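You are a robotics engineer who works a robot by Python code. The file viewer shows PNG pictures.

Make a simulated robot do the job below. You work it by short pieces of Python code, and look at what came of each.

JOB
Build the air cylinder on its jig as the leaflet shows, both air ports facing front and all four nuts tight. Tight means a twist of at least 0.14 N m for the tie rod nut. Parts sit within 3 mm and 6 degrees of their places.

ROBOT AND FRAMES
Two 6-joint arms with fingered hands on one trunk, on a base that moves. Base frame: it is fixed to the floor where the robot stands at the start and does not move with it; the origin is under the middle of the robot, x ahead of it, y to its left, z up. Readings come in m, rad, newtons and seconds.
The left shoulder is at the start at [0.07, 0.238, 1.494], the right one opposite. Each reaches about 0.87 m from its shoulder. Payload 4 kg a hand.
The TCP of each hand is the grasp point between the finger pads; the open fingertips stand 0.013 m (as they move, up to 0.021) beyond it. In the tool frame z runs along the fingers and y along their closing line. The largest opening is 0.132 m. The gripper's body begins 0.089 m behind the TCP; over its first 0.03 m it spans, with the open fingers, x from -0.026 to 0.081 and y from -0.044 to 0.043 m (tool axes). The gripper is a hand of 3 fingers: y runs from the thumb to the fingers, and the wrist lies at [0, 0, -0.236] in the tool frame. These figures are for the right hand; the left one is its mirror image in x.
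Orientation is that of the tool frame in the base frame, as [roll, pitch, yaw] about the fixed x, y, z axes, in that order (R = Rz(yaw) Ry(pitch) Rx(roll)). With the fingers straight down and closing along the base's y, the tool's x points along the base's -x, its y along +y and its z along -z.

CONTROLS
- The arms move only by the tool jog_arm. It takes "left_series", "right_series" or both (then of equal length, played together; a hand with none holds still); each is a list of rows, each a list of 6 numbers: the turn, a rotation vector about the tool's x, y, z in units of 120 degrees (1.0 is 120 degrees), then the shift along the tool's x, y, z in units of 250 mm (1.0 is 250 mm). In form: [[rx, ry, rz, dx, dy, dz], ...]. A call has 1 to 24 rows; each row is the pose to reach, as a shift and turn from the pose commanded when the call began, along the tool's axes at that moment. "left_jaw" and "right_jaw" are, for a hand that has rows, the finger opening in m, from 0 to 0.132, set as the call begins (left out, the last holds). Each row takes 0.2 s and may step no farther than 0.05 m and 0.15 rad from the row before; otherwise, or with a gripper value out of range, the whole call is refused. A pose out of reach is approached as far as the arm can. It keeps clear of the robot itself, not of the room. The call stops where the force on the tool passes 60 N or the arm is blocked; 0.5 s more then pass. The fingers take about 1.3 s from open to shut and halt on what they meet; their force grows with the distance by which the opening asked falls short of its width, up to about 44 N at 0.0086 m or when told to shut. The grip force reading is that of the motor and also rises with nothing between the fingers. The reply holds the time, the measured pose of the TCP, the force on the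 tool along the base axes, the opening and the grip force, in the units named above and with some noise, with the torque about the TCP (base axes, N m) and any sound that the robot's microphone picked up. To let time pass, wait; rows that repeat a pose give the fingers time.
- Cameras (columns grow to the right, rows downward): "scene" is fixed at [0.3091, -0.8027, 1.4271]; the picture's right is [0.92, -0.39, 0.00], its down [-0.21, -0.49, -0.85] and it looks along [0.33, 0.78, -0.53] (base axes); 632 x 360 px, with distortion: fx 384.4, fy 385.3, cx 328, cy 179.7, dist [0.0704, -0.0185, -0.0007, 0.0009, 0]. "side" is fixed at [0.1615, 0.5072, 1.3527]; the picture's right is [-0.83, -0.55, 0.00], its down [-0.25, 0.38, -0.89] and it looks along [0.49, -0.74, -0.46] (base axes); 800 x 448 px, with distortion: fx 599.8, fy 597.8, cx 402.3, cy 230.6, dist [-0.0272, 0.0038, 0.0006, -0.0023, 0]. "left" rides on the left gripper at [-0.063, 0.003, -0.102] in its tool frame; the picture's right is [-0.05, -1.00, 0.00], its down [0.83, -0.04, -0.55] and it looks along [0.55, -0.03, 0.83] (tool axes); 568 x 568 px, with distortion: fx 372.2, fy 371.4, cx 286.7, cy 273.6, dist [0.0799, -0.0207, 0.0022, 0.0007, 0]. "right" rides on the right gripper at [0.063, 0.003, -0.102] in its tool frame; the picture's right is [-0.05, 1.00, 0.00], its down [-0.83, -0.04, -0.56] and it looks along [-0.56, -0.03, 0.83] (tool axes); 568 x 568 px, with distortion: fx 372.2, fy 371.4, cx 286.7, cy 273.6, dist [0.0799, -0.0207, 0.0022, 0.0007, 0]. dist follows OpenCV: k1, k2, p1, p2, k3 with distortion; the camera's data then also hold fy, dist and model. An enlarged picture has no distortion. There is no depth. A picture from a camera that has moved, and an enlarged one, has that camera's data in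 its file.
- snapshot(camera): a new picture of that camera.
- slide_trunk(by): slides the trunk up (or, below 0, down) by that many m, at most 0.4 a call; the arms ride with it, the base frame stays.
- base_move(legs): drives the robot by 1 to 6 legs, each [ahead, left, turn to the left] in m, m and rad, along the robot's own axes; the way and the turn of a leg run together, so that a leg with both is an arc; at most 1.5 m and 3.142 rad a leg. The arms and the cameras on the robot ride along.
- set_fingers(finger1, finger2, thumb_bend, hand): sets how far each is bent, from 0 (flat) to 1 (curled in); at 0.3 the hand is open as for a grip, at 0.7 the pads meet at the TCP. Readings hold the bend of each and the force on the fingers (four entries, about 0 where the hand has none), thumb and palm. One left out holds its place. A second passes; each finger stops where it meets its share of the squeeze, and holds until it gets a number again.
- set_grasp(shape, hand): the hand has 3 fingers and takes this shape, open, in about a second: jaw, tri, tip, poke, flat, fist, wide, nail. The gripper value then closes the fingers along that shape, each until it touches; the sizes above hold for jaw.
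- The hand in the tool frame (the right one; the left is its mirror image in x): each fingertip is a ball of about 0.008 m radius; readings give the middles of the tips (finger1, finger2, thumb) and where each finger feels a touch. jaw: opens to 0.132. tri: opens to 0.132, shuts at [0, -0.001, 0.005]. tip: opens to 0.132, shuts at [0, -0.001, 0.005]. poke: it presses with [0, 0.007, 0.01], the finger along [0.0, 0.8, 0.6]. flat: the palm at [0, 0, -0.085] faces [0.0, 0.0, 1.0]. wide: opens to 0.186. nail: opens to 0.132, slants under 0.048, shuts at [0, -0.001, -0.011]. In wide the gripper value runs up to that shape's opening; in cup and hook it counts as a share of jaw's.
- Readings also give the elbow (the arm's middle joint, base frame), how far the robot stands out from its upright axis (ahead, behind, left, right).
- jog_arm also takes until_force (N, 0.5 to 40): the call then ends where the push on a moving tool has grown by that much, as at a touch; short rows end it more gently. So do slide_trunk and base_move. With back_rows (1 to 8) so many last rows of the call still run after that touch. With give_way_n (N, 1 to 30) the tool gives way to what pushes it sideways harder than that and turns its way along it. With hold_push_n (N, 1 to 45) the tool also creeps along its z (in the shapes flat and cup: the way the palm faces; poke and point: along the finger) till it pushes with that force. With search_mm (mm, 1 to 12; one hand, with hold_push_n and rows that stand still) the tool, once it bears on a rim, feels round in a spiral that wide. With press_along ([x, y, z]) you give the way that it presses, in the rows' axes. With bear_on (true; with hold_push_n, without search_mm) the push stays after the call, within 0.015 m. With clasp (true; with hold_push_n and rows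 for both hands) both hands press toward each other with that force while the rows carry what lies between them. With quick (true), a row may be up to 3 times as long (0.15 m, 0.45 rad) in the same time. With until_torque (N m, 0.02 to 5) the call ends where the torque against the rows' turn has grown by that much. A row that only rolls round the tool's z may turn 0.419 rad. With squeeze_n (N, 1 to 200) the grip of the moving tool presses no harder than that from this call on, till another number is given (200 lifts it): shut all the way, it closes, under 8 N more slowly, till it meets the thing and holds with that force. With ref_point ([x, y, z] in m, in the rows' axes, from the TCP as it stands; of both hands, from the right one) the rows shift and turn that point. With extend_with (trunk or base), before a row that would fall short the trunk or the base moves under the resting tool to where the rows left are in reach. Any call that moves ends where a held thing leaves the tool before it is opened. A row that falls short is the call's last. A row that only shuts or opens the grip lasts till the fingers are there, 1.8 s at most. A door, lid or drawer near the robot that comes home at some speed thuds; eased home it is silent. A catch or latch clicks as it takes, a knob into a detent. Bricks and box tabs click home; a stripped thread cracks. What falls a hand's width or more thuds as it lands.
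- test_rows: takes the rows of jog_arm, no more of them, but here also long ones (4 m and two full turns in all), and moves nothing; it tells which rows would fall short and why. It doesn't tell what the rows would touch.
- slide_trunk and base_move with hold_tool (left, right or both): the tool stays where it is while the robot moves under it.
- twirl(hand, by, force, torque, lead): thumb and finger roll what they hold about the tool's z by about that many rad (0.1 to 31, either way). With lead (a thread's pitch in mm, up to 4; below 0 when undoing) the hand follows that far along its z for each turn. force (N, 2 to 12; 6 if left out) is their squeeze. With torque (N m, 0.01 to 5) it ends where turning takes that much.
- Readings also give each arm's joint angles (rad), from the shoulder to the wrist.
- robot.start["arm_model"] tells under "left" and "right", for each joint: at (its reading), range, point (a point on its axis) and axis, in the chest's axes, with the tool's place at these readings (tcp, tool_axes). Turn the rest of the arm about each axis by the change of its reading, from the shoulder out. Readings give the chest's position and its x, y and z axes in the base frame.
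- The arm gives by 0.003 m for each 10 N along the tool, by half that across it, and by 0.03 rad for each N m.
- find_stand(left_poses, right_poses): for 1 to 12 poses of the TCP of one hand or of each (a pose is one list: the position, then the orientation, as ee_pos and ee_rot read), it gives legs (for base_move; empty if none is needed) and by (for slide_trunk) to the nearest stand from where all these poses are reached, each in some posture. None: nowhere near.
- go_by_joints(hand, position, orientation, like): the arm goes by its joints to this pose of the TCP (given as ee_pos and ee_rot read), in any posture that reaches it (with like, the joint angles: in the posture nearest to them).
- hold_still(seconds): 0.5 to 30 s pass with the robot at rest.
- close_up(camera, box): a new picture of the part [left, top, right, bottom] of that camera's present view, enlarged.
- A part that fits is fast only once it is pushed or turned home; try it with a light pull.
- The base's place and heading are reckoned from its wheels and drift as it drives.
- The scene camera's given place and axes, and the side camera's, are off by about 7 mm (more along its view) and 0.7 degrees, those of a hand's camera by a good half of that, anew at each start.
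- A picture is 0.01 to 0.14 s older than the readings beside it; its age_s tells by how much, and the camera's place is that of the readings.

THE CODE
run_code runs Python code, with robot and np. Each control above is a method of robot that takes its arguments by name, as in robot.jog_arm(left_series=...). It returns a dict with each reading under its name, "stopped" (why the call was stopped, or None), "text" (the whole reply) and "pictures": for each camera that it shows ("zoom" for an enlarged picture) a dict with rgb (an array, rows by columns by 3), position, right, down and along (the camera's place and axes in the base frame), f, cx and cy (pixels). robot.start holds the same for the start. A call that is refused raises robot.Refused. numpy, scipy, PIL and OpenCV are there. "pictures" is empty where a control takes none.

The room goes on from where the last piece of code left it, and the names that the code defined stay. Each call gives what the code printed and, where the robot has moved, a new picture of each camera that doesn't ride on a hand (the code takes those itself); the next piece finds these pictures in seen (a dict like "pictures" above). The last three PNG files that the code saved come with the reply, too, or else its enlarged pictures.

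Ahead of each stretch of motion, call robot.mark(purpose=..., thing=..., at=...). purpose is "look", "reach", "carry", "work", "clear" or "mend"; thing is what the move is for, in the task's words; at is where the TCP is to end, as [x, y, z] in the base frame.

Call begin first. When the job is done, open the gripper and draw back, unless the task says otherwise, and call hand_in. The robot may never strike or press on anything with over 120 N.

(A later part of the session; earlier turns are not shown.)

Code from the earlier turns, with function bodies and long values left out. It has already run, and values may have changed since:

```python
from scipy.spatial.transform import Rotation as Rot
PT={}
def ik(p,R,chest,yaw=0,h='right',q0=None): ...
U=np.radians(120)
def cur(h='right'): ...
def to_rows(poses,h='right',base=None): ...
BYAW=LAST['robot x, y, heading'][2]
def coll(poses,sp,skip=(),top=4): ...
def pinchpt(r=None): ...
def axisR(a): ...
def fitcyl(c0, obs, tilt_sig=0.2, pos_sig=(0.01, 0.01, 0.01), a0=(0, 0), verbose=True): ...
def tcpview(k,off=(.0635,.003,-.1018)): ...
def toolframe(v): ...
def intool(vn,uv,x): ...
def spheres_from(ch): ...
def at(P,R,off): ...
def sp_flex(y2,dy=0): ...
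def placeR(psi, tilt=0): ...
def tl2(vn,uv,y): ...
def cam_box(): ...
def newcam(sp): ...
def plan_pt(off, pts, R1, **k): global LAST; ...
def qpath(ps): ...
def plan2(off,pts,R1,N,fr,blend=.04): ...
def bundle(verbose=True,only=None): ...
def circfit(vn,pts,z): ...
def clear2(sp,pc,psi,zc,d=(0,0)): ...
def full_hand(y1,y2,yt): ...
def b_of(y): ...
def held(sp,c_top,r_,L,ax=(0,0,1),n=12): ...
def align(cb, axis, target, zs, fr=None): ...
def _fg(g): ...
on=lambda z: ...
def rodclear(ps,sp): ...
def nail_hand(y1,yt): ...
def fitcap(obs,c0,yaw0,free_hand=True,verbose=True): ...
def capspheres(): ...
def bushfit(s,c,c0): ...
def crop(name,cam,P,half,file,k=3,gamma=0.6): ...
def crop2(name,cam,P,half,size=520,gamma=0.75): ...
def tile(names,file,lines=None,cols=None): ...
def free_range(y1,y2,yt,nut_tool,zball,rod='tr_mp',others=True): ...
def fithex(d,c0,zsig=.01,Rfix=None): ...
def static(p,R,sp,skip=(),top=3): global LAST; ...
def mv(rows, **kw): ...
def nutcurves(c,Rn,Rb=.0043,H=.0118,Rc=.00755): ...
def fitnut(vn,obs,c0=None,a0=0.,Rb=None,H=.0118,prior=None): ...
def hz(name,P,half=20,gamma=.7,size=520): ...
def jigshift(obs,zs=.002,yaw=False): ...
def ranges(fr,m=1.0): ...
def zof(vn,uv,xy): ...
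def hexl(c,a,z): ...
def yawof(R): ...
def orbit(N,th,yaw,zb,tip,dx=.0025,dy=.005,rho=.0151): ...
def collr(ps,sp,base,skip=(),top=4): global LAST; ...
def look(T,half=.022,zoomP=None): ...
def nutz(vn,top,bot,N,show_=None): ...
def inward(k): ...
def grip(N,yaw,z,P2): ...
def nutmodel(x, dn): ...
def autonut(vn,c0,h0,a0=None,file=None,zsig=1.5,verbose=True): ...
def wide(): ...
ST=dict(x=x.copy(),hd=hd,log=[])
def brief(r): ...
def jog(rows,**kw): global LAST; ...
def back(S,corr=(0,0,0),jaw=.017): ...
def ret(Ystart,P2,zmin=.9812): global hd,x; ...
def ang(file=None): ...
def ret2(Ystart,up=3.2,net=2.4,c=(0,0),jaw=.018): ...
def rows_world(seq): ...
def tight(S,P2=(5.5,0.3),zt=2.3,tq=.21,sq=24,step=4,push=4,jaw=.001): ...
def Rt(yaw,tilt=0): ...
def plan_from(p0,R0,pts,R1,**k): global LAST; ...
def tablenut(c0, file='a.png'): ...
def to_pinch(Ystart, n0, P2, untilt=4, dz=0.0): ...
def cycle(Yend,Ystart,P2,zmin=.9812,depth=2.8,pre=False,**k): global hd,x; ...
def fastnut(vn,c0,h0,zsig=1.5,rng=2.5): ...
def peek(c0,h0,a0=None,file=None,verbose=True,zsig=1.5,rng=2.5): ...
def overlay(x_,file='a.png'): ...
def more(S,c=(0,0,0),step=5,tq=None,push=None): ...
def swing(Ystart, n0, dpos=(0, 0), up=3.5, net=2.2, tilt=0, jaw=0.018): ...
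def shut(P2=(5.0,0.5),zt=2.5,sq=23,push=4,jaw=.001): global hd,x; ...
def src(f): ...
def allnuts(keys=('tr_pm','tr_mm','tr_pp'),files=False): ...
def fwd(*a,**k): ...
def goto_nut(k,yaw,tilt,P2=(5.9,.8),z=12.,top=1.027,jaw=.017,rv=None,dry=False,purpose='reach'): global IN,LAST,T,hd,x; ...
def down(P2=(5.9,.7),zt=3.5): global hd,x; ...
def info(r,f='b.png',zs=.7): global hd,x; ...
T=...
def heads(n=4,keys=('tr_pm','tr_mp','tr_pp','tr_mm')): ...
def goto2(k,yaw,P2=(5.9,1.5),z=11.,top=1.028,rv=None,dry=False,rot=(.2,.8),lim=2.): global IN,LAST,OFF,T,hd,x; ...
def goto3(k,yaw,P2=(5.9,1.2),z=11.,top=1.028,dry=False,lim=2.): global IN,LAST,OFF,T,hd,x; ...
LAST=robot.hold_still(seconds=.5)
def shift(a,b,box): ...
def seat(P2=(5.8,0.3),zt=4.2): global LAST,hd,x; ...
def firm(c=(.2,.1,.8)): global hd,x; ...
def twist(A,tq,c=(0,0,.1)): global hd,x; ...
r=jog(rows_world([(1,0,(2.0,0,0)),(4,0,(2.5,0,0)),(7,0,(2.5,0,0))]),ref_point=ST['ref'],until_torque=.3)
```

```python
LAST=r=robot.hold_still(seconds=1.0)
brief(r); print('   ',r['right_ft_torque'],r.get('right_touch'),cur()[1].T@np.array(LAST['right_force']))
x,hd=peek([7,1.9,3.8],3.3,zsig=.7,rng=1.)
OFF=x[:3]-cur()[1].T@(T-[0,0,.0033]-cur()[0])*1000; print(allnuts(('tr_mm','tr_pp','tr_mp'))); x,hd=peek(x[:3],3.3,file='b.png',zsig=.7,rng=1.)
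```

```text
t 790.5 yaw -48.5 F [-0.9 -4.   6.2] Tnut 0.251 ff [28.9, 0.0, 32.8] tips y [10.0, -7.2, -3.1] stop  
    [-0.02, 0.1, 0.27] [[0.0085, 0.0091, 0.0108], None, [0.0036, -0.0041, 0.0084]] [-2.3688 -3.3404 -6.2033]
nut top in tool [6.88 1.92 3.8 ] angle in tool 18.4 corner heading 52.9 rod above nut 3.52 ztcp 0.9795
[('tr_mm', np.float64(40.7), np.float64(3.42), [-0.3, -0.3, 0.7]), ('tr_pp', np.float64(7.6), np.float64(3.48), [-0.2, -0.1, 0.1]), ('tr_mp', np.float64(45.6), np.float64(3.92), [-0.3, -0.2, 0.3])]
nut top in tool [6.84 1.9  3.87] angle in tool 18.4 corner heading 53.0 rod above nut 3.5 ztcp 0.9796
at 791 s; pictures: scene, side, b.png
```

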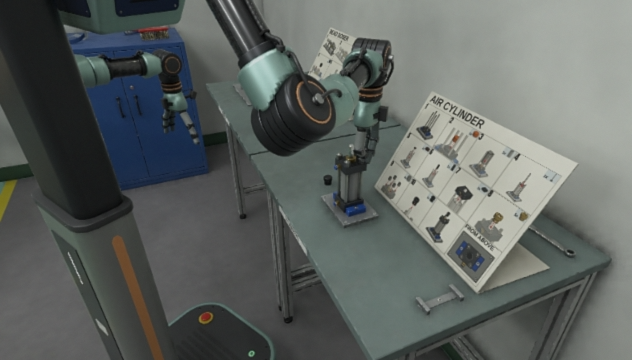

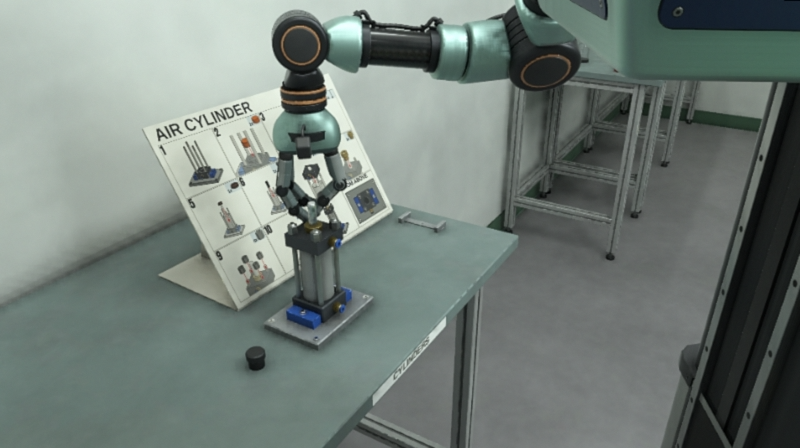

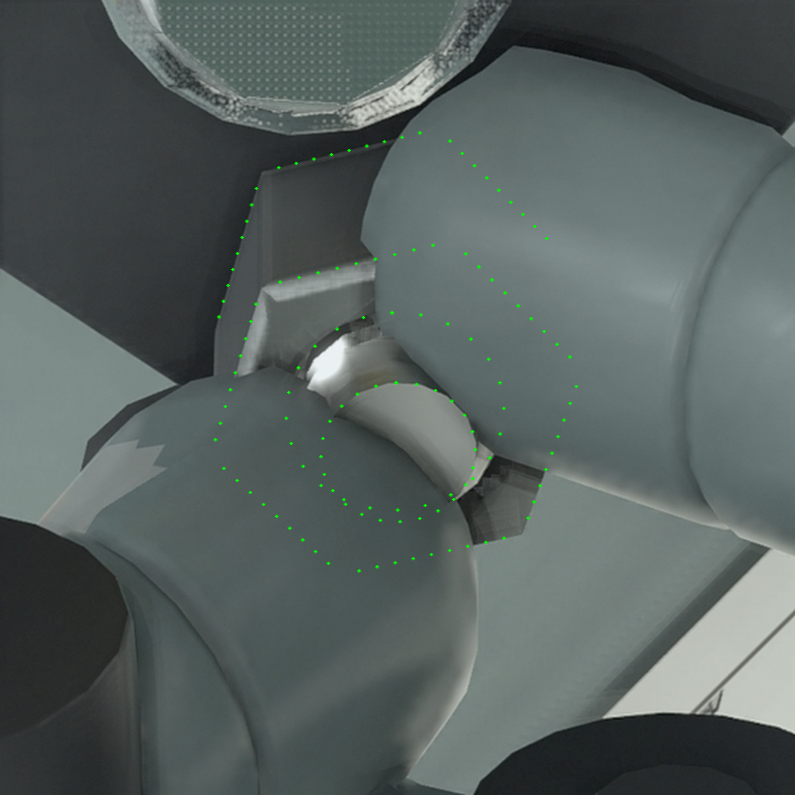

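```python
p,R=cur()
robot.mark(purpose='clear',thing='tie rod nut',at=[float(p[0]),float(p[1]),float(p[2]+.01)])
r=jog(rows_world([(-1,0,(0,.2,-.5)),(-2,0,(0,.4,-1.5)),(-2,0,(0,.5,-5)),(-2,0,(0,.5,-10))]),jaw=.017,squeeze_n=14,ref_point=ST['ref'])
brief(r); print(r.get('right_touch'))
p,R=cur(); c0=R.T@(T-[0,0,.0033]-p)*1000; print(c0); x,hd=peek(c0-[.3,1.3,0],3.3,file='a.png',zsig=.7,rng=3)
if max(r['right_finger forces'])<1 and goto3('tr_mm',-166,z=12):
    LAST=robot.hold_still(seconds=.5); x,hd=peek(x[:3],3.3,file='b.png',zsig=.7,rng=2.5)
```

```text
t 792.6 yaw -47.1 F [ 0.  -0.4  0.3] Tnut -0.001 ff [0.0, 0.0, 0.0] tips y [17.6, 13.3, -16.2] stop  
None
[ 7.694   1.2479 12.2388]
nut top in tool [ 7.1   0.12 11.79] angle in tool 20.8 corner heading 52.0 rod above nut 3.32 ztcp 0.9877
20
clearance [('nut_mm', (4.0, 'f1', 19)), ('tr_mm', (5.5, 'th', 19)), ('nut_pm', (6.3, 'f1', 0)), ('tr_pm', (6.7, 'f1', 0)), ('capJ', (11.7, 'f1', 19)), ('bushJ', (14.8, 'f1', 0))]
q min [-0.33  0.69  0.    2.01  0.66 -1.74  0.07  0.  ] max [-0.17  0.84  0.    2.22  0.82 -1.69  2.33  0.  ] max step [0.01 0.06 0.   0.04 0.06 0.02 0.16 0.  ]
  t 797.1 yaw -166.0 F [ 0.5  0.5 -0.5] Tnut -0.064 ff [0.0, 0.0, 0.0] tips y [17.6, 16.3, -17.3] stop  
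[ 6.8097  2.9548 11.2218]
nut top in tool [ 7.43  1.92 12.95] angle in tool 32.9 corner heading 40.8 rod above nut 3.34 ztcp 0.9888
nut top in tool [ 7.    2.11 12.57] angle in tool 32.9 corner heading 40.8 rod above nut 3.34 ztcp 0.9884
at 798 s; pictures: scene, side, a.png, b.png
```

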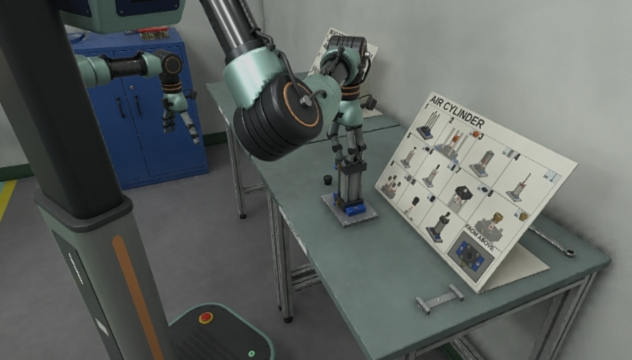

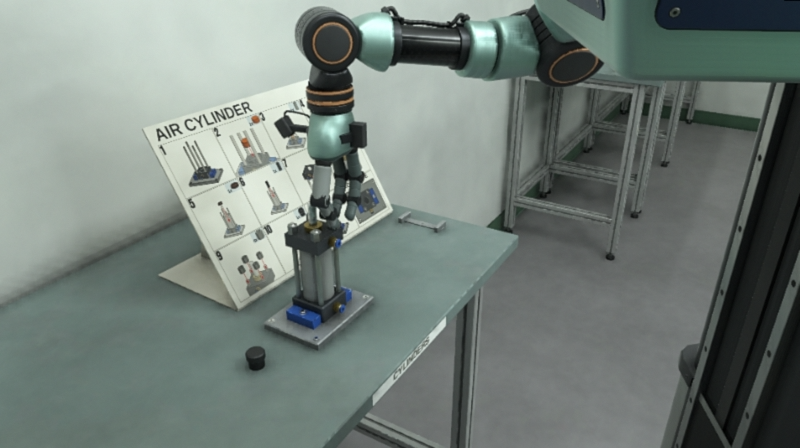

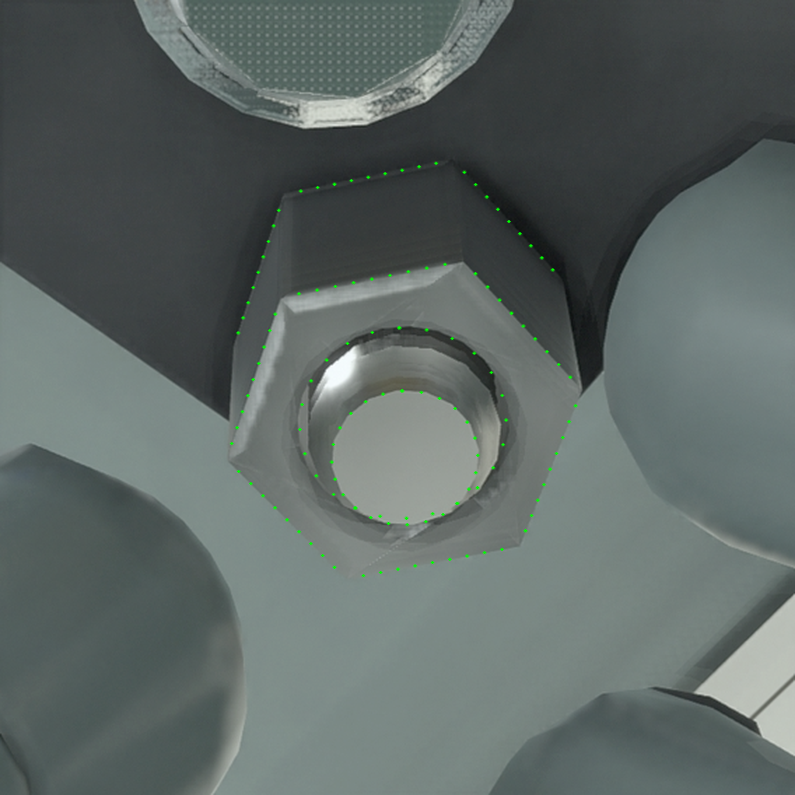

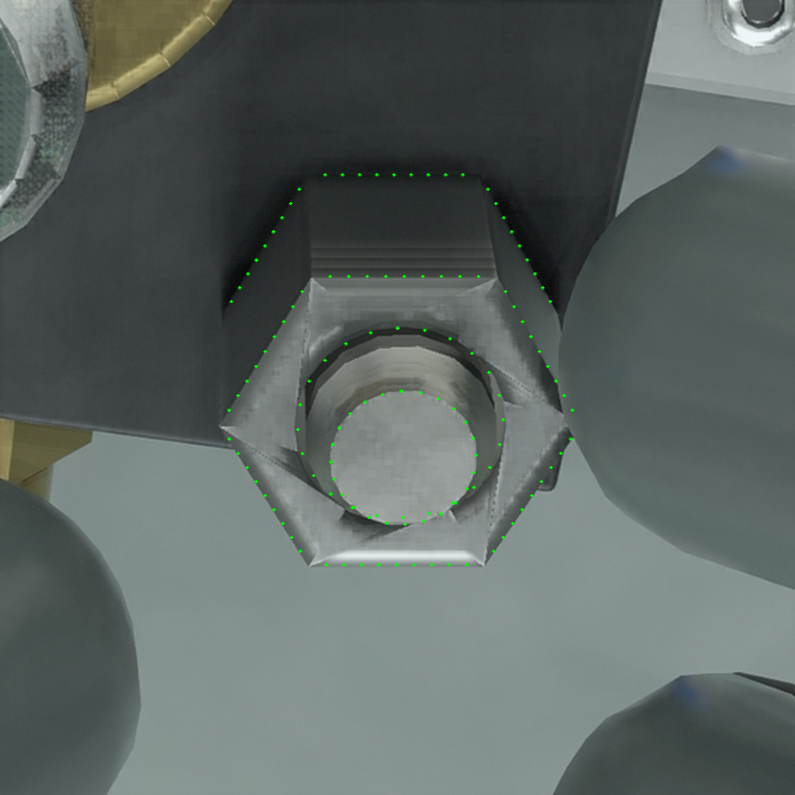

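```python
r=seat(P2=(6.0,.3))
if r['right_finger forces'][4]<5:
    LAST=r=robot.hold_still(seconds=.5); info(r,zs=.6); print(r['right_opening'])
```

```text
t 798.5 yaw -166.0 F [ 0.4  0.5 -0.6] Tnut 0.006 ff [0.0, 0.1, 0.0] tips y [17.6, 16.3, -17.3] stop  
nut top in tool [5.69 0.29 5.32] angle in tool 32.9 corner heading 40.9 rod above nut 3.32 ztcp 0.9812
  t 799.8 yaw -166.0 F [ 0.2  0.6 -0.1] Tnut -0.033 ff [4.3, 0.0, 5.1] tips y [10.3, 4.7, -10.4] stop  
   touch [[0.0095, 0.0068, 0.0044], None, [0.0034, -0.0052, 0.0031]] T [-0.02, 0.02, -0.03] gf 10.5 tips z [5.8, 2.6, 3.1]
nut top in tool [5.89 0.11 4.72] angle in tool 31.5 corner heading 42.4 rod above nut 3.92 ztcp 0.98
   by readings [6.6 0.3 2.9]
0.0071
at 800 s; pictures: scene, side, b.png
```

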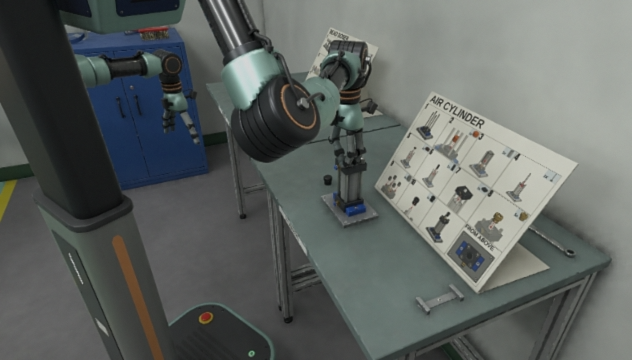

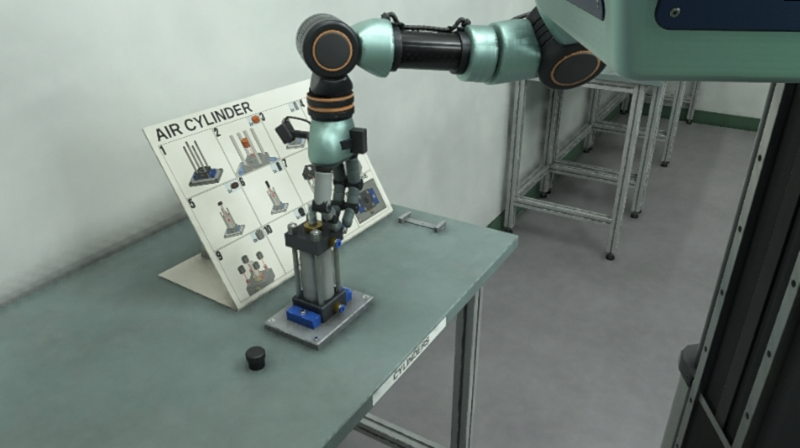

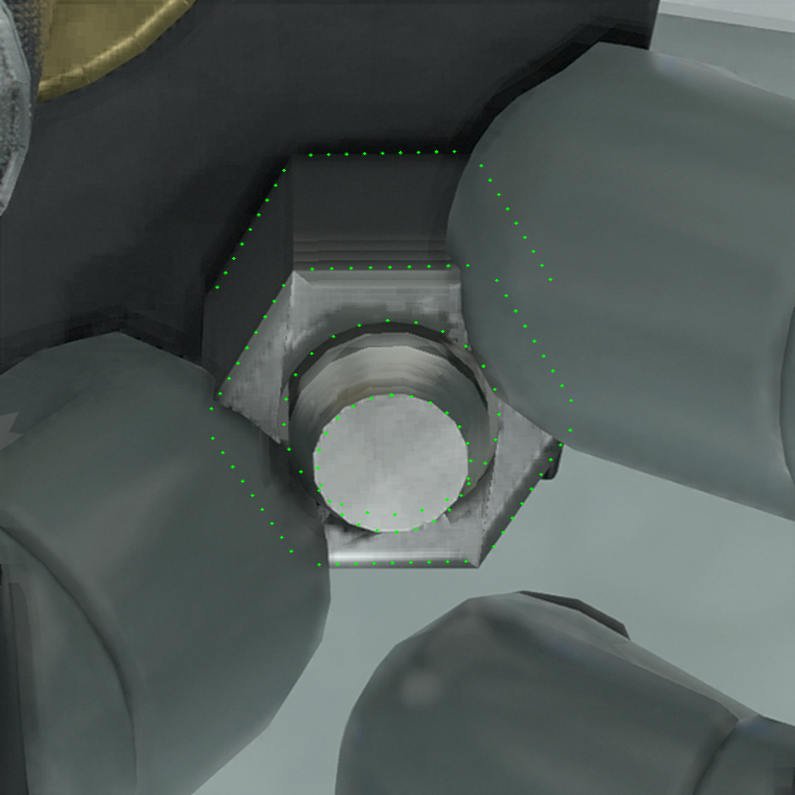

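```python
robot.mark(purpose='work',thing='tie rod nut',at=[float(v) for v in cur()[0]])
x,hd=peek([6.2,.1,3.9],3.3,zsig=.4,rng=1.); z0=cur()[0][2]
r=jog([(0,0,0,0,0,-1),(0,0,0,0,0,-2),(0,0,0,0,0,-2),(0,0,0,0,0,-2)])
brief(r); print(r.get('right_mean force'),(cur()[0][2]-z0)*1000,r.get('right_touch'))
x,hd=peek(x[:3]+[0,0,1],3.3,file='b.png',zsig=.7,rng=1.)
```

```text
nut top in tool [ 6.32 -0.03  3.45] angle in tool 32.9 corner heading 40.9 rod above nut 3.46 ztcp 0.9792
  t 801.1 yaw -166.0 F [-1.8  0.1 -1. ] Tnut 0.018 ff [2.1, 0.1, 3.1] tips y [10.6, 7.1, -10.4] stop  
[-1.23, 0.37, -0.9] 2.1999999999999797 [[0.0087, 0.0055, 0.0059], None, [0.0027, -0.0045, 0.0042]]
nut top in tool [ 5.86 -0.35  4.82] angle in tool 32.6 corner heading 41.2 rod above nut 3.46 ztcp 0.9806
at 801 s; pictures: scene, side, b.png
```

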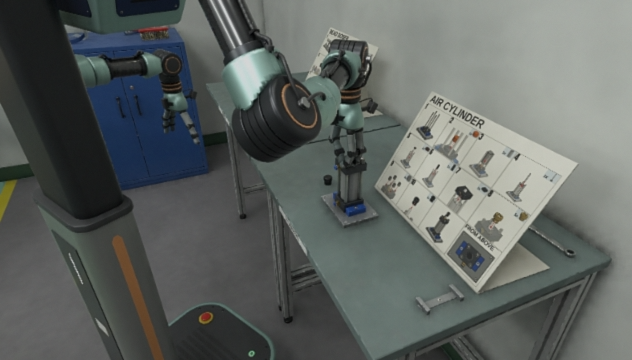

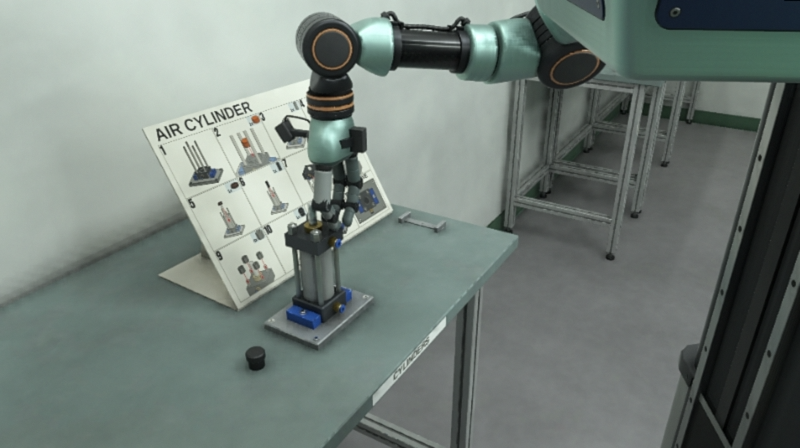

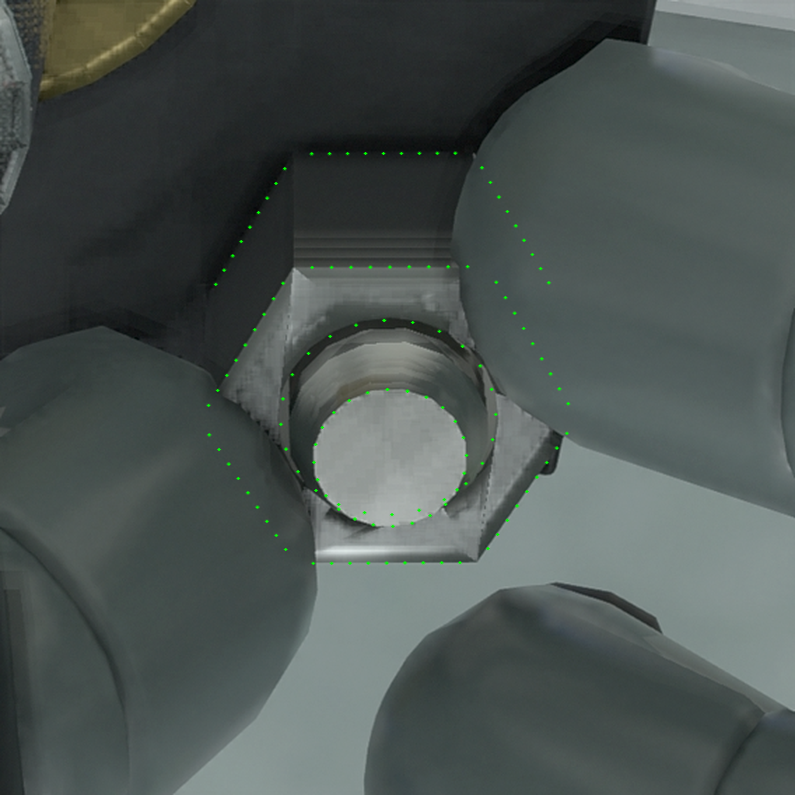

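```python
r=jog([(0,0,0,-.7,-.4,1.5),(0,0,0,-.8,-.5,1.7)]); brief(r)
x,hd=peek([6.4,.1,3.5],3.3,zsig=.6,rng=1.)
if firm((0,0,.6)): twist((5,10,14),.3,c=(0,0,.2))
```

```text
t 802.0 yaw -166.0 F [0.5 0.3 1.4] Tnut -0.001 ff [2.8, 0.1, 2.0] tips y [12.6, 7.5, -11.4] stop  
nut top in tool [6.11 0.73 3.88] angle in tool 32.9 corner heading 40.9 rod above nut 3.48 ztcp 0.9796
  t 803.7 yaw -166.1 F [-0.4  2.7  3.3] Tnut -0.006 ff [12.7, 0.0, 18.1] tips y [10.1, -5.3, -3.7] stop  
    [0.04, 0.06, 0.01] [[0.0097, 0.0088, 0.0073], None, [0.003, -0.0018, 0.0069]] [ 0.262  -2.7224 -3.2954]
nut top in tool [6.15 2.81 4.05] angle in tool 33.1 corner heading 40.8 rod above nut 3.52 ztcp 0.9797
at 804 s; pictures: scene, side, a.png
```

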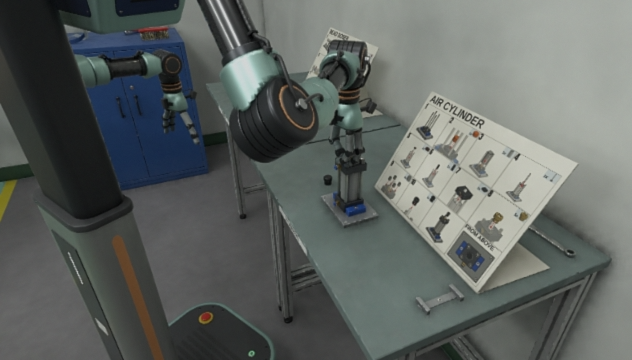

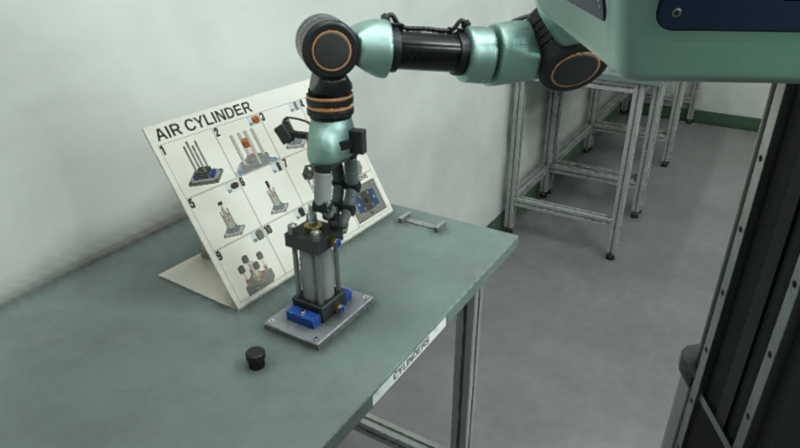

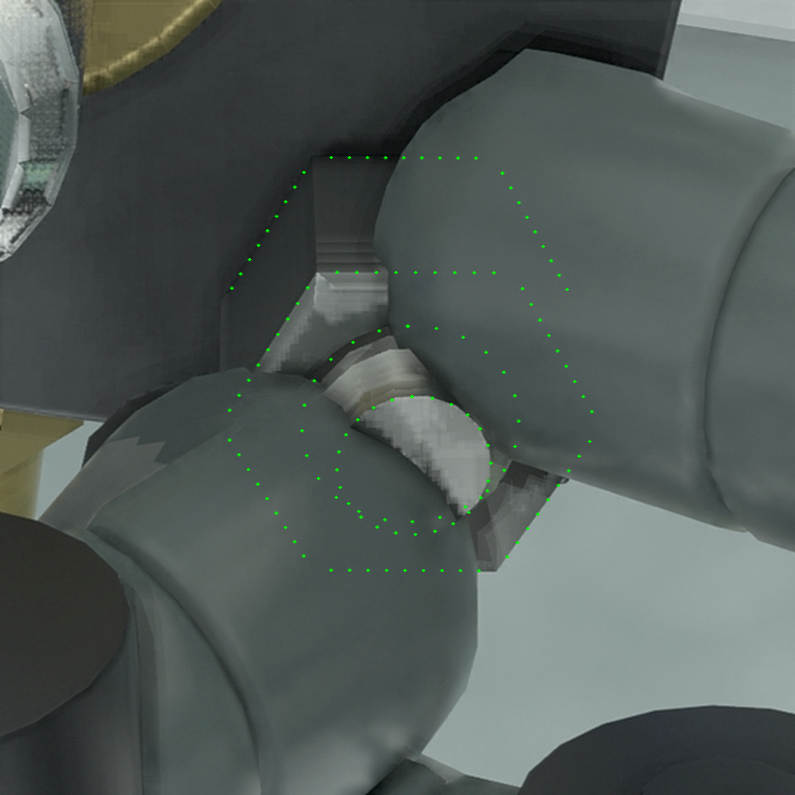

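```python
ST['ref']=[.0065,.002,.005]
r=jog(rows_world([(3,0,(-1.2,.3,.6)),(6.5,0,(-1.6,.3,.7)),(10,0,(-1.6,.3,.7))]),ref_point=ST['ref'],until_torque=.3)
brief(r); print('   ',r['right_ft_torque'],r.get('right_touch'),cur()[1].T@np.array(LAST['right_force']))
x,hd=peek([6.8,2.8,3.9],3.3,file='b.png',zsig=.7,rng=1.5)
```

```text
t 804.9 yaw -175.5 F [3.1 4.6 6. ] Tnut 0.195 ff [28.3, 0.0, 28.3] tips y [11.5, -6.9, -2.6] stop  
    [0.09, -0.08, 0.23] [[0.0085, 0.0095, 0.0113], None, [0.0025, -0.0017, 0.0084]] [ 3.4953 -4.3684 -5.9557]
nut top in tool [6.46 2.93 4.12] angle in tool 24.1 corner heading 40.4 rod above nut 3.46 ztcp 0.9799
at 805 s; pictures: scene, side, b.png
```

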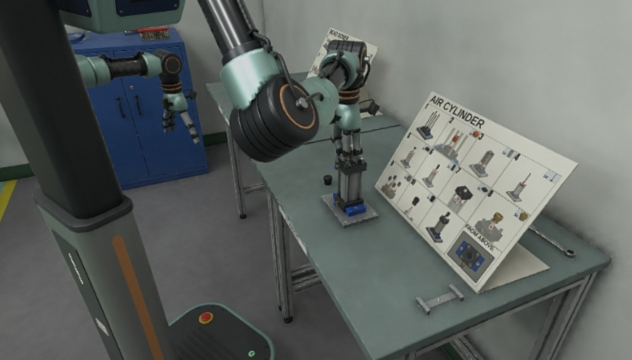

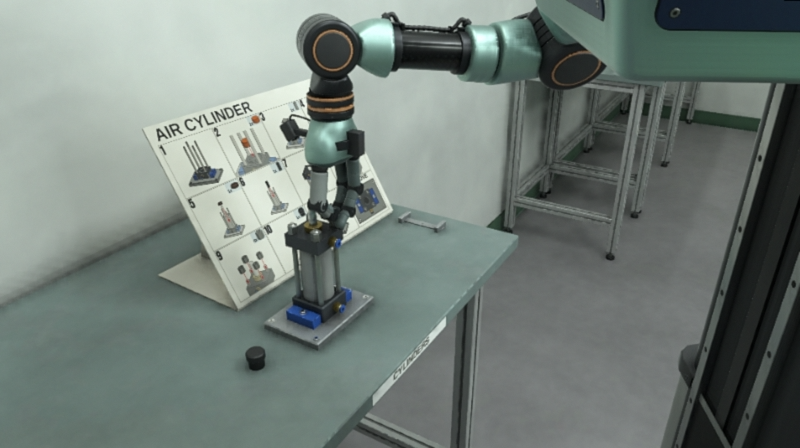

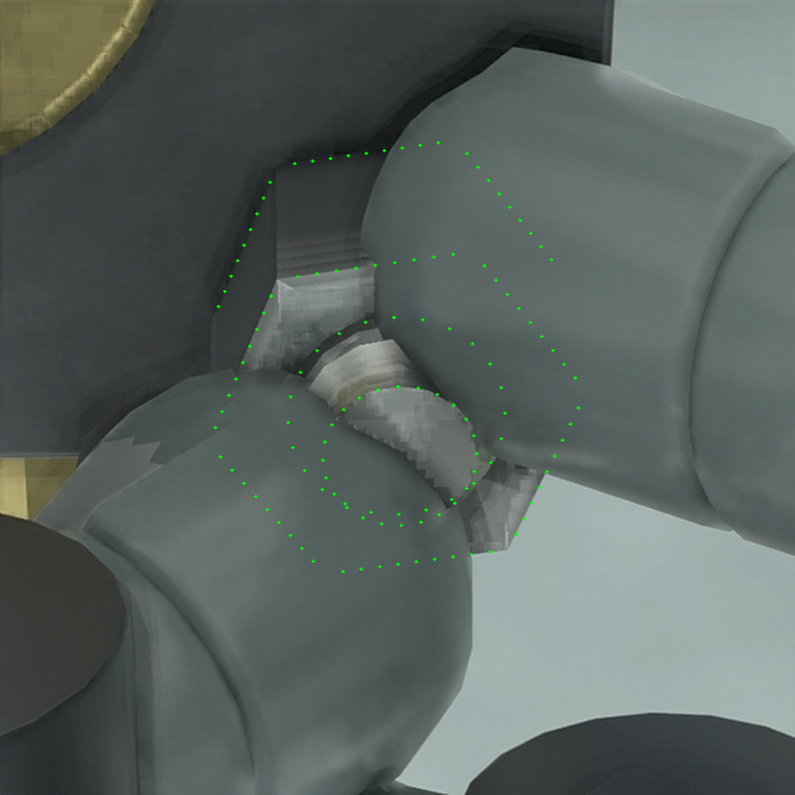

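```python
r=jog(rows_world([(1,0,(.3,0,0)),(2,0,(.6,0,0)),(2,0,(.6,0,0)),(2,0,(.6,0,0))]),ref_point=ST['ref'],until_torque=.14)
brief(r); print('   ',r['right_ft_torque'],r.get('right_touch'),cur()[1].T@np.array(LAST['right_force']))
x,hd=peek([6.5,2.9,4.1],3.3,zsig=.7,rng=1.)
OFF=x[:3]-cur()[1].T@(T-[0,0,.0033]-cur()[0])*1000; print(allnuts(('tr_pm','tr_pp','tr_mp'))); x,hd=peek(x[:3],3.3,file='b.png',zsig=.7,rng=1.)
```

```text
t 805.7 yaw -177.4 F [1.7 3.1 6.7] Tnut 0.227 ff [27.2, 0.0, 29.3] tips y [11.5, -6.9, -2.6] stop  
    [0.07, -0.06, 0.25] [[0.0079, 0.008, 0.0115], None, [0.0035, -0.0026, 0.0087]] [ 1.921  -3.0425 -6.6665]
nut top in tool [6.46 3.07 4.03] angle in tool 22.2 corner heading 40.4 rod above nut 3.44 ztcp 0.9798
[('tr_pm', np.float64(52.4), np.float64(3.72), [0.2, -0.2, 0.1]), ('tr_pp', np.float64(8.4), np.float64(4.2), [-0.1, -0.9, 2.9]), ('tr_mp', np.float64(46.2), np.float64(3.86), [-1.2, -0.9, 2.9])]
nut top in tool [6.46 3.07 4.02] angle in tool 22.2 corner heading 40.4 rod above nut 3.42 ztcp 0.9798
at 806 s; pictures: scene, side, b.png
```

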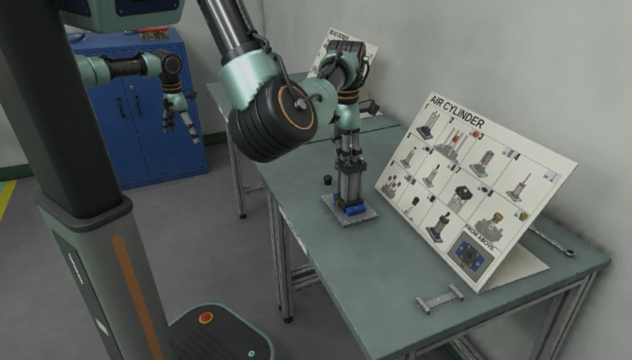

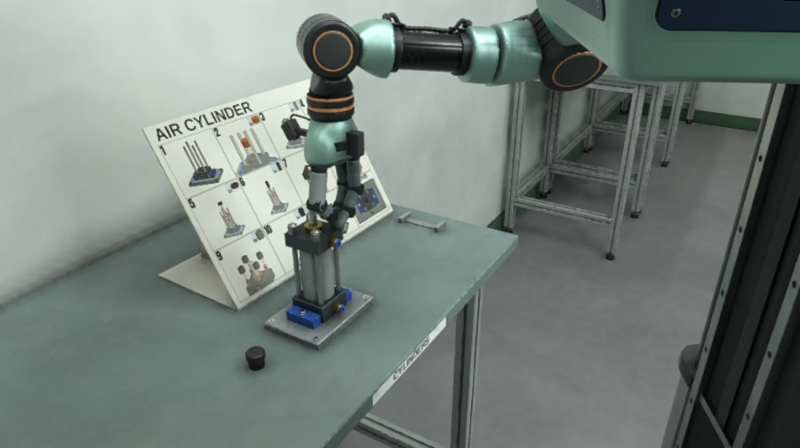

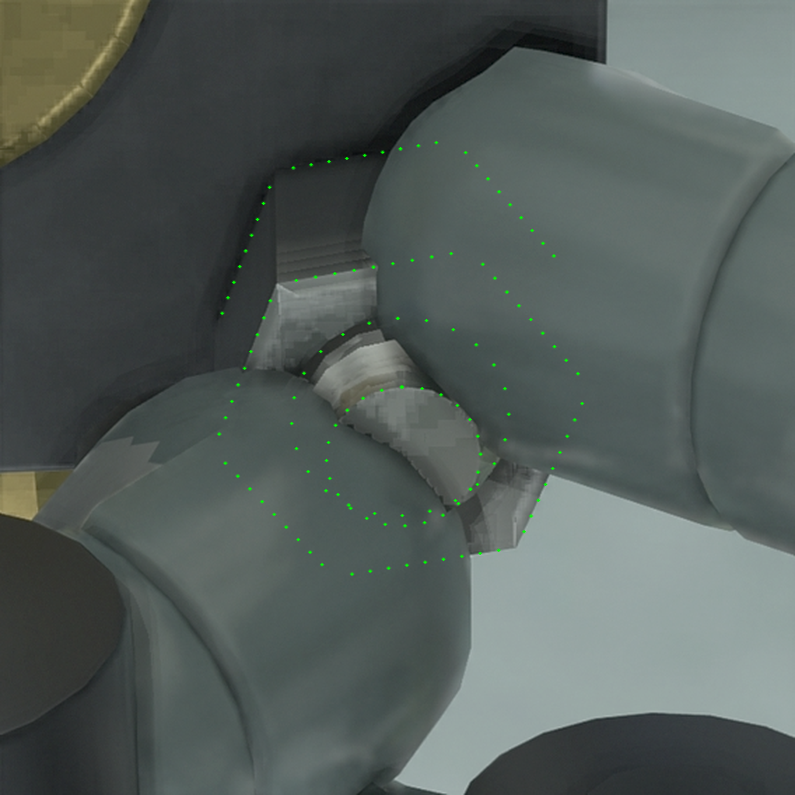

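```python
p,R=cur()
robot.mark(purpose='clear',thing='tie rod nut',at=[float(p[0]),float(p[1]),float(p[2]+.01)])
r=jog(rows_world([(-1,0,(0,.2,-.5)),(-2,0,(0,.4,-1.5)),(-3,0,(0,.5,-5)),(-5,0,(0,.5,-10))]),jaw=.017,squeeze_n=14,ref_point=ST['ref'])
brief(r); print(r.get('right_touch'),r['right_joint angles'],r['text'].split('\n')[-12:])
p,R=cur(); c0=R.T@(T-[0,0,.0033]-p)*1000; print(c0); x,hd=peek(c0-[.3,1.,0],3.3,file='a.png',zsig=.7,rng=3)
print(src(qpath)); print(robot.start['arm_model']['right']['joints'][-1] if 'joints' in robot.start['arm_model']['right'] else robot.start['arm_model']['right'])
```

```text
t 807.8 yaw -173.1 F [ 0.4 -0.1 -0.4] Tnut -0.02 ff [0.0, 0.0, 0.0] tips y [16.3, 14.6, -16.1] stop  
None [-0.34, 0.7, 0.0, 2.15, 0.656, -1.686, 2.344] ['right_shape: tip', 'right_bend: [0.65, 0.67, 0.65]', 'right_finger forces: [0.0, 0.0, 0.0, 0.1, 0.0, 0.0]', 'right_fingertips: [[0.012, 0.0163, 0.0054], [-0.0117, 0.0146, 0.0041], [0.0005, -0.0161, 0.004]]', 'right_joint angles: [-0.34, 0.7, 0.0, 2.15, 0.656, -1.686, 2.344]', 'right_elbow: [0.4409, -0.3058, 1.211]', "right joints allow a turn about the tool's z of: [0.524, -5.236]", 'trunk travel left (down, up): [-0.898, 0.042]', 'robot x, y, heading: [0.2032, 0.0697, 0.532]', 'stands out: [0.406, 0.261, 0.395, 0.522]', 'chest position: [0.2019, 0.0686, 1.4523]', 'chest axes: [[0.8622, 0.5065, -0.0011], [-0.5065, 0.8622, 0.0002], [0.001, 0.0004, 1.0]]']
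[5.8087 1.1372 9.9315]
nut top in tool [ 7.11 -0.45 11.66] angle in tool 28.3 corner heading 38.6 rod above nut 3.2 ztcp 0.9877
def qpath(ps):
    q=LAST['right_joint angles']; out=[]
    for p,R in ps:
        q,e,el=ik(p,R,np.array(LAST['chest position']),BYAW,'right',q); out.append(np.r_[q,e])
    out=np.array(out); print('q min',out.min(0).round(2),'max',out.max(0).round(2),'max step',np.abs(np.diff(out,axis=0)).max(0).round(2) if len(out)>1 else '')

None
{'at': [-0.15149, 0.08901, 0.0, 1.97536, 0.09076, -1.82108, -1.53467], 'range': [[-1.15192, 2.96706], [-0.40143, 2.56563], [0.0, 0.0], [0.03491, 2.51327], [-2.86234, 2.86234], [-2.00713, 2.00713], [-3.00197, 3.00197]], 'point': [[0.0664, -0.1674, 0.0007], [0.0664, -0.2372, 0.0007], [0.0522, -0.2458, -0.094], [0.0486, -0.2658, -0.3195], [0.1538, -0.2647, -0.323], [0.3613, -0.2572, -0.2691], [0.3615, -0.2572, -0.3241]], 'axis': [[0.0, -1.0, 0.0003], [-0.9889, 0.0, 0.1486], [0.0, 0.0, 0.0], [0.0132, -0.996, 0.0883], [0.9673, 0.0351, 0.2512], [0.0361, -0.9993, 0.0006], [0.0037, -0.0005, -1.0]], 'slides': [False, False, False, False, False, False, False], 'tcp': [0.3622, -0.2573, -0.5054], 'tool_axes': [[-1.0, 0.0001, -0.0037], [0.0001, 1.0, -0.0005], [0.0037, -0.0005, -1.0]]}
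at 808 s; pictures: scene, side, a.png
```

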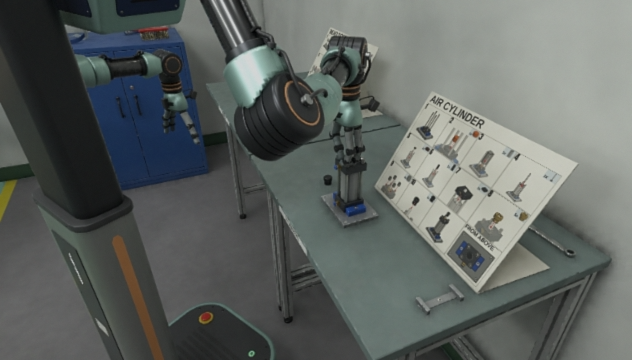

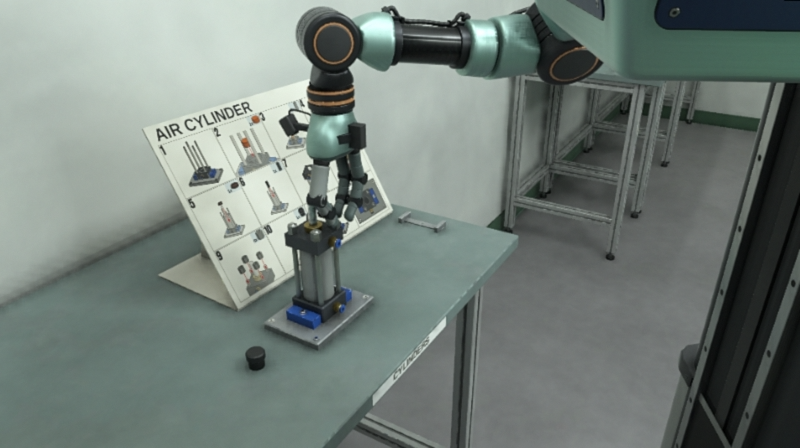

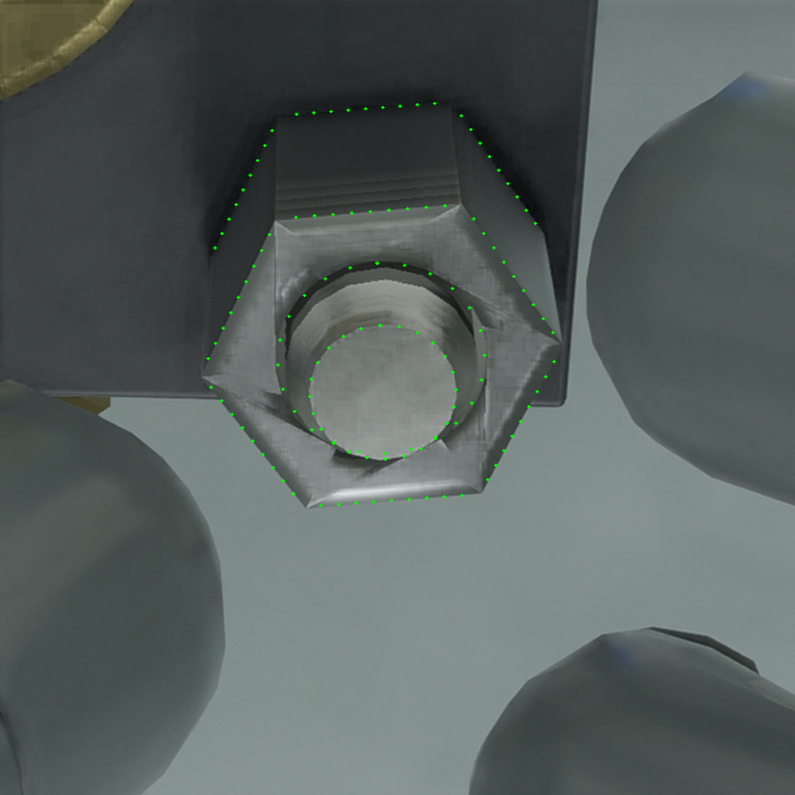

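```python
ch=np.array(LAST['chest position'])
for dz in (.04,0,-.03,-.05):
    for z in (4,12,55):
        R1=Rt(125,0); p1=at(PT['tr_mp']-[0,0,.0033-z/1000],R1,np.r_[6,.5,0]/1000)
        q,e,el=ik(p1,R1,ch+[0,0,dz],BYAW,'right',[-.15,.5,0,2.17,.53,-1.9,-2.9])
        print(dz,z,np.round(q,3),round(e,4),'limit yaw',round(125+np.degrees(3.0+q[6]),1))
```

```text
0.04 4 [-0.256  0.404  0.     2.018  0.414 -1.712 -3.002] 0.0184 limit yaw 124.9
0.04 12 [-0.249  0.407  0.     2.034  0.418 -1.736 -3.002] 0.0154 limit yaw 124.9
0.04 55 [-0.196  0.409  0.     2.114  0.423 -1.876 -3.002] 0.0006 limit yaw 124.9
0 4 [-0.211  0.411  0.     2.094  0.424 -1.838 -3.002] 0.0042 limit yaw 124.9
0 12 [-0.2    0.409  0.     2.108  0.423 -1.865 -3.002] 0.0015 limit yaw 124.9
0 55 [-0.155  0.473  0.     2.201  0.512 -1.978 -2.924] 0.0 limit yaw 129.3
-0.03 4 [-0.178  0.436  0.     2.156  0.46  -1.926 -2.969] 0.0 limit yaw 126.8
-0.03 12 [-0.17   0.45   0.     2.174  0.479 -1.946 -2.952] 0.0 limit yaw 127.7
-0.03 55 [-0.132  0.569  0.     2.261  0.64  -2.007 -2.828] 0.0047 limit yaw 134.9
-0.05 4 [-0.156  0.471  0.     2.199  0.51  -1.975 -2.926] 0.0 limit yaw 129.2
-0.05 12 [-0.146  0.485  0.     2.214  0.531 -1.994 -2.908] 0.0 limit yaw 130.3
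-0.05 55 [-0.116  0.653  0.     2.299  0.747 -2.007 -2.749] 0.0085 limit yaw 139.4
at 808 s; pictures: none, as the robot has not moved
```

```python
p,R=cur(); yaw=128.5; R1=Rt(yaw,0); T4=PT['tr_mp'].copy()
p1=at(T4-[0,0,.0033-.062],R1,np.r_[6.2,1.5,0]/1000)
y0=np.degrees(yawof(R)); rv=np.array([0,0,np.radians(yaw-y0)]); fix=Rot.from_matrix(R1@(Rot.from_rotvec(rv).as_matrix()@R).T).as_rotvec()
ps=[(np.r_[p[:2],p[2]+.015],R),(np.r_[p[:2],1.024],R)]
n=20; w=np.minimum(1,np.minimum(np.arange(1,n+1),np.arange(n,0,-1))/4); f=np.cumsum(w)/w.sum()
for s in f:
    e=s*s*(3-2*s); ps.append((np.r_[p[:2]+(p1[:2]-p[:2])*e,1.032+(p1[2]-1.032)*s],Rot.from_rotvec(fix*s).as_matrix()@Rot.from_rotvec(rv*s).as_matrix()@R))
print(len(ps),np.diff(f).max()*rv[2],p1); sp=full_hand(17.5,17,-17.5); c=coll(ps,sp,top=6); qpath(ps)
rows=to_rows(ps); print(np.round(rows,3)[-3:]); print(robot.test_rows(right_series=rows)['text'])
static(p1-[0,0,.058],R1,sp,skip=('nut_mp','tr_mp'),top=5)
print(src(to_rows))
```

```text
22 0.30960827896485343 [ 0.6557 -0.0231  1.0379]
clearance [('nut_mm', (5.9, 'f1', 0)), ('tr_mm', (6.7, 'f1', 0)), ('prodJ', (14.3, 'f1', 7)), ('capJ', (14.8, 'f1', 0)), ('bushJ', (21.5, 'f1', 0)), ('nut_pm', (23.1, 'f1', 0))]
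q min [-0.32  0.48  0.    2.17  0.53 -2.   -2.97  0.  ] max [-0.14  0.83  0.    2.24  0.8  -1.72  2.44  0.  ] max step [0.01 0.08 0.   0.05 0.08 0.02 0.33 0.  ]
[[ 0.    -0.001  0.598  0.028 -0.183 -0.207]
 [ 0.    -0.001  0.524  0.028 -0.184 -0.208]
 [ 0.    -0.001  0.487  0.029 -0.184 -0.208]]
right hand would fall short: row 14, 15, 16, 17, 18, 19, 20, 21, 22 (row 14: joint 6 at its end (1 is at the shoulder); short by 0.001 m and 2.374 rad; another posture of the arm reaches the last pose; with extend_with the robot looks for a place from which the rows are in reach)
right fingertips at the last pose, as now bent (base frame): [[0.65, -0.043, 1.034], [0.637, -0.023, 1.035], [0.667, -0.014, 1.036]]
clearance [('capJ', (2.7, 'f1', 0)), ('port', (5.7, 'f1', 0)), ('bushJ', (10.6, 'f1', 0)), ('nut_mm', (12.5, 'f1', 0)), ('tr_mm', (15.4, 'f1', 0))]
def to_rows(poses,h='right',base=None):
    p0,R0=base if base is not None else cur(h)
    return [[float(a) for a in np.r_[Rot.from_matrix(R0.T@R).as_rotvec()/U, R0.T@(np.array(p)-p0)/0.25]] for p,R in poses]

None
at 808 s; pictures: scene, side
```

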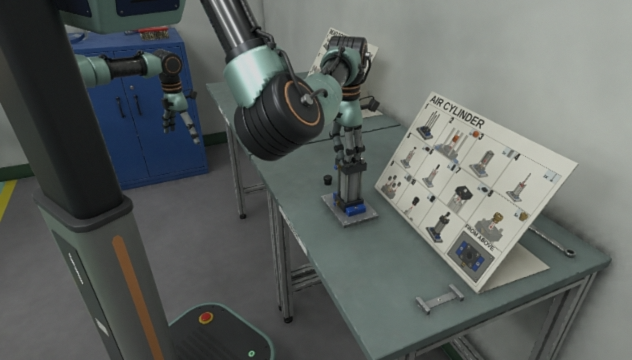

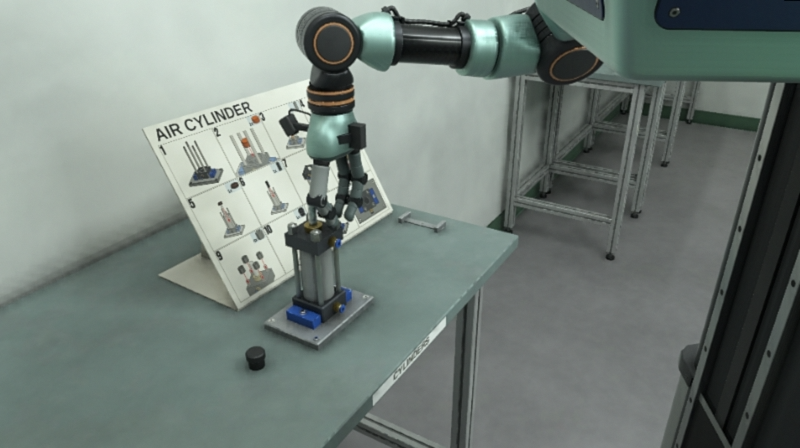

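```python
def unwrap(rows):
    out=[]; prev=np.zeros(3)
    for r_ in rows:
        v=np.array(r_[:3])*U; n_=np.linalg.norm(v)
        if n_>1e-6:
            v2=v-2*np.pi*v/n_
            if np.linalg.norm(v2-prev)<np.linalg.norm(v-prev): v=v2
        prev=v; out.append([float(a) for a in np.r_[v/U,r_[3:]]])
    return out
rows=unwrap(to_rows(ps)); tx=robot.test_rows(right_series=rows)['text']; print(tx); print(np.round(rows,3)[[12,13,14,21]])
if 'every row is in reach' in tx:
    robot.mark(purpose='reach',thing='tie rod nut',at=[float(v) for v in p1-[0,0,.058]])
    LAST=robot.jog_arm(right_series=rows,right_jaw=.017,quick=True); T=T4; IN=-42.5; brief(LAST); print(LAST['right_ee_pos'],LAST['right_ee_rot'],LAST['right_joint angles'])
    p,R=cur(); c0=R.T@(T-[0,0,.0033]-p)*1000; print(c0); x,hd=peek(c0-[.4,2,0],3.3,file='b.png',zsig=.6,rng=3); OFF=x[:3]-c0
    print(allnuts(('tr_mm','tr_pp','tr_pm')))
```

```text
every row is in reach
right fingertips at the last pose, as now bent (base frame): [[0.65, -0.043, 1.034], [0.637, -0.023, 1.035], [0.667, -0.014, 1.036]]
[[ 0.001  0.003 -1.404  0.017 -0.108 -0.198]
 [ 0.001  0.003 -1.552  0.019 -0.124 -0.199]
 [ 0.001  0.004 -1.7    0.022 -0.139 -0.201]
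 [-0.002  0.004 -2.513  0.029 -0.184 -0.208]]
  t 812.7 yaw 128.4 F [-0.3  0.1  0. ] Tnut -0.008 ff [0.0, 0.0, 0.0] tips y [16.3, 16.3, -16.7] stop  
[0.6559, -0.0242, 1.0393] [3.137, 0.002, -0.901] [-0.15, 0.497, 0.0, 2.227, 0.546, -1.998, -2.955]
[ 5.3421  0.7165 63.3612]
nut top in tool [ 7.49 -0.56 63.74] angle in tool 22.5 corner heading 45.9 rod above nut 3.12 ztcp 1.0398
[('tr_mm', np.float64(38.0), np.float64(3.36), [-0.1, 0.2, 1.1]), ('tr_pp', np.float64(7.8), np.float64(3.28), [-0.0, -0.2, 0.1]), ('tr_pm', np.float64(52.6), np.float64(3.06), [-0.0, -0.2, -0.4])]
at 813 s; pictures: scene, side, b.png
```

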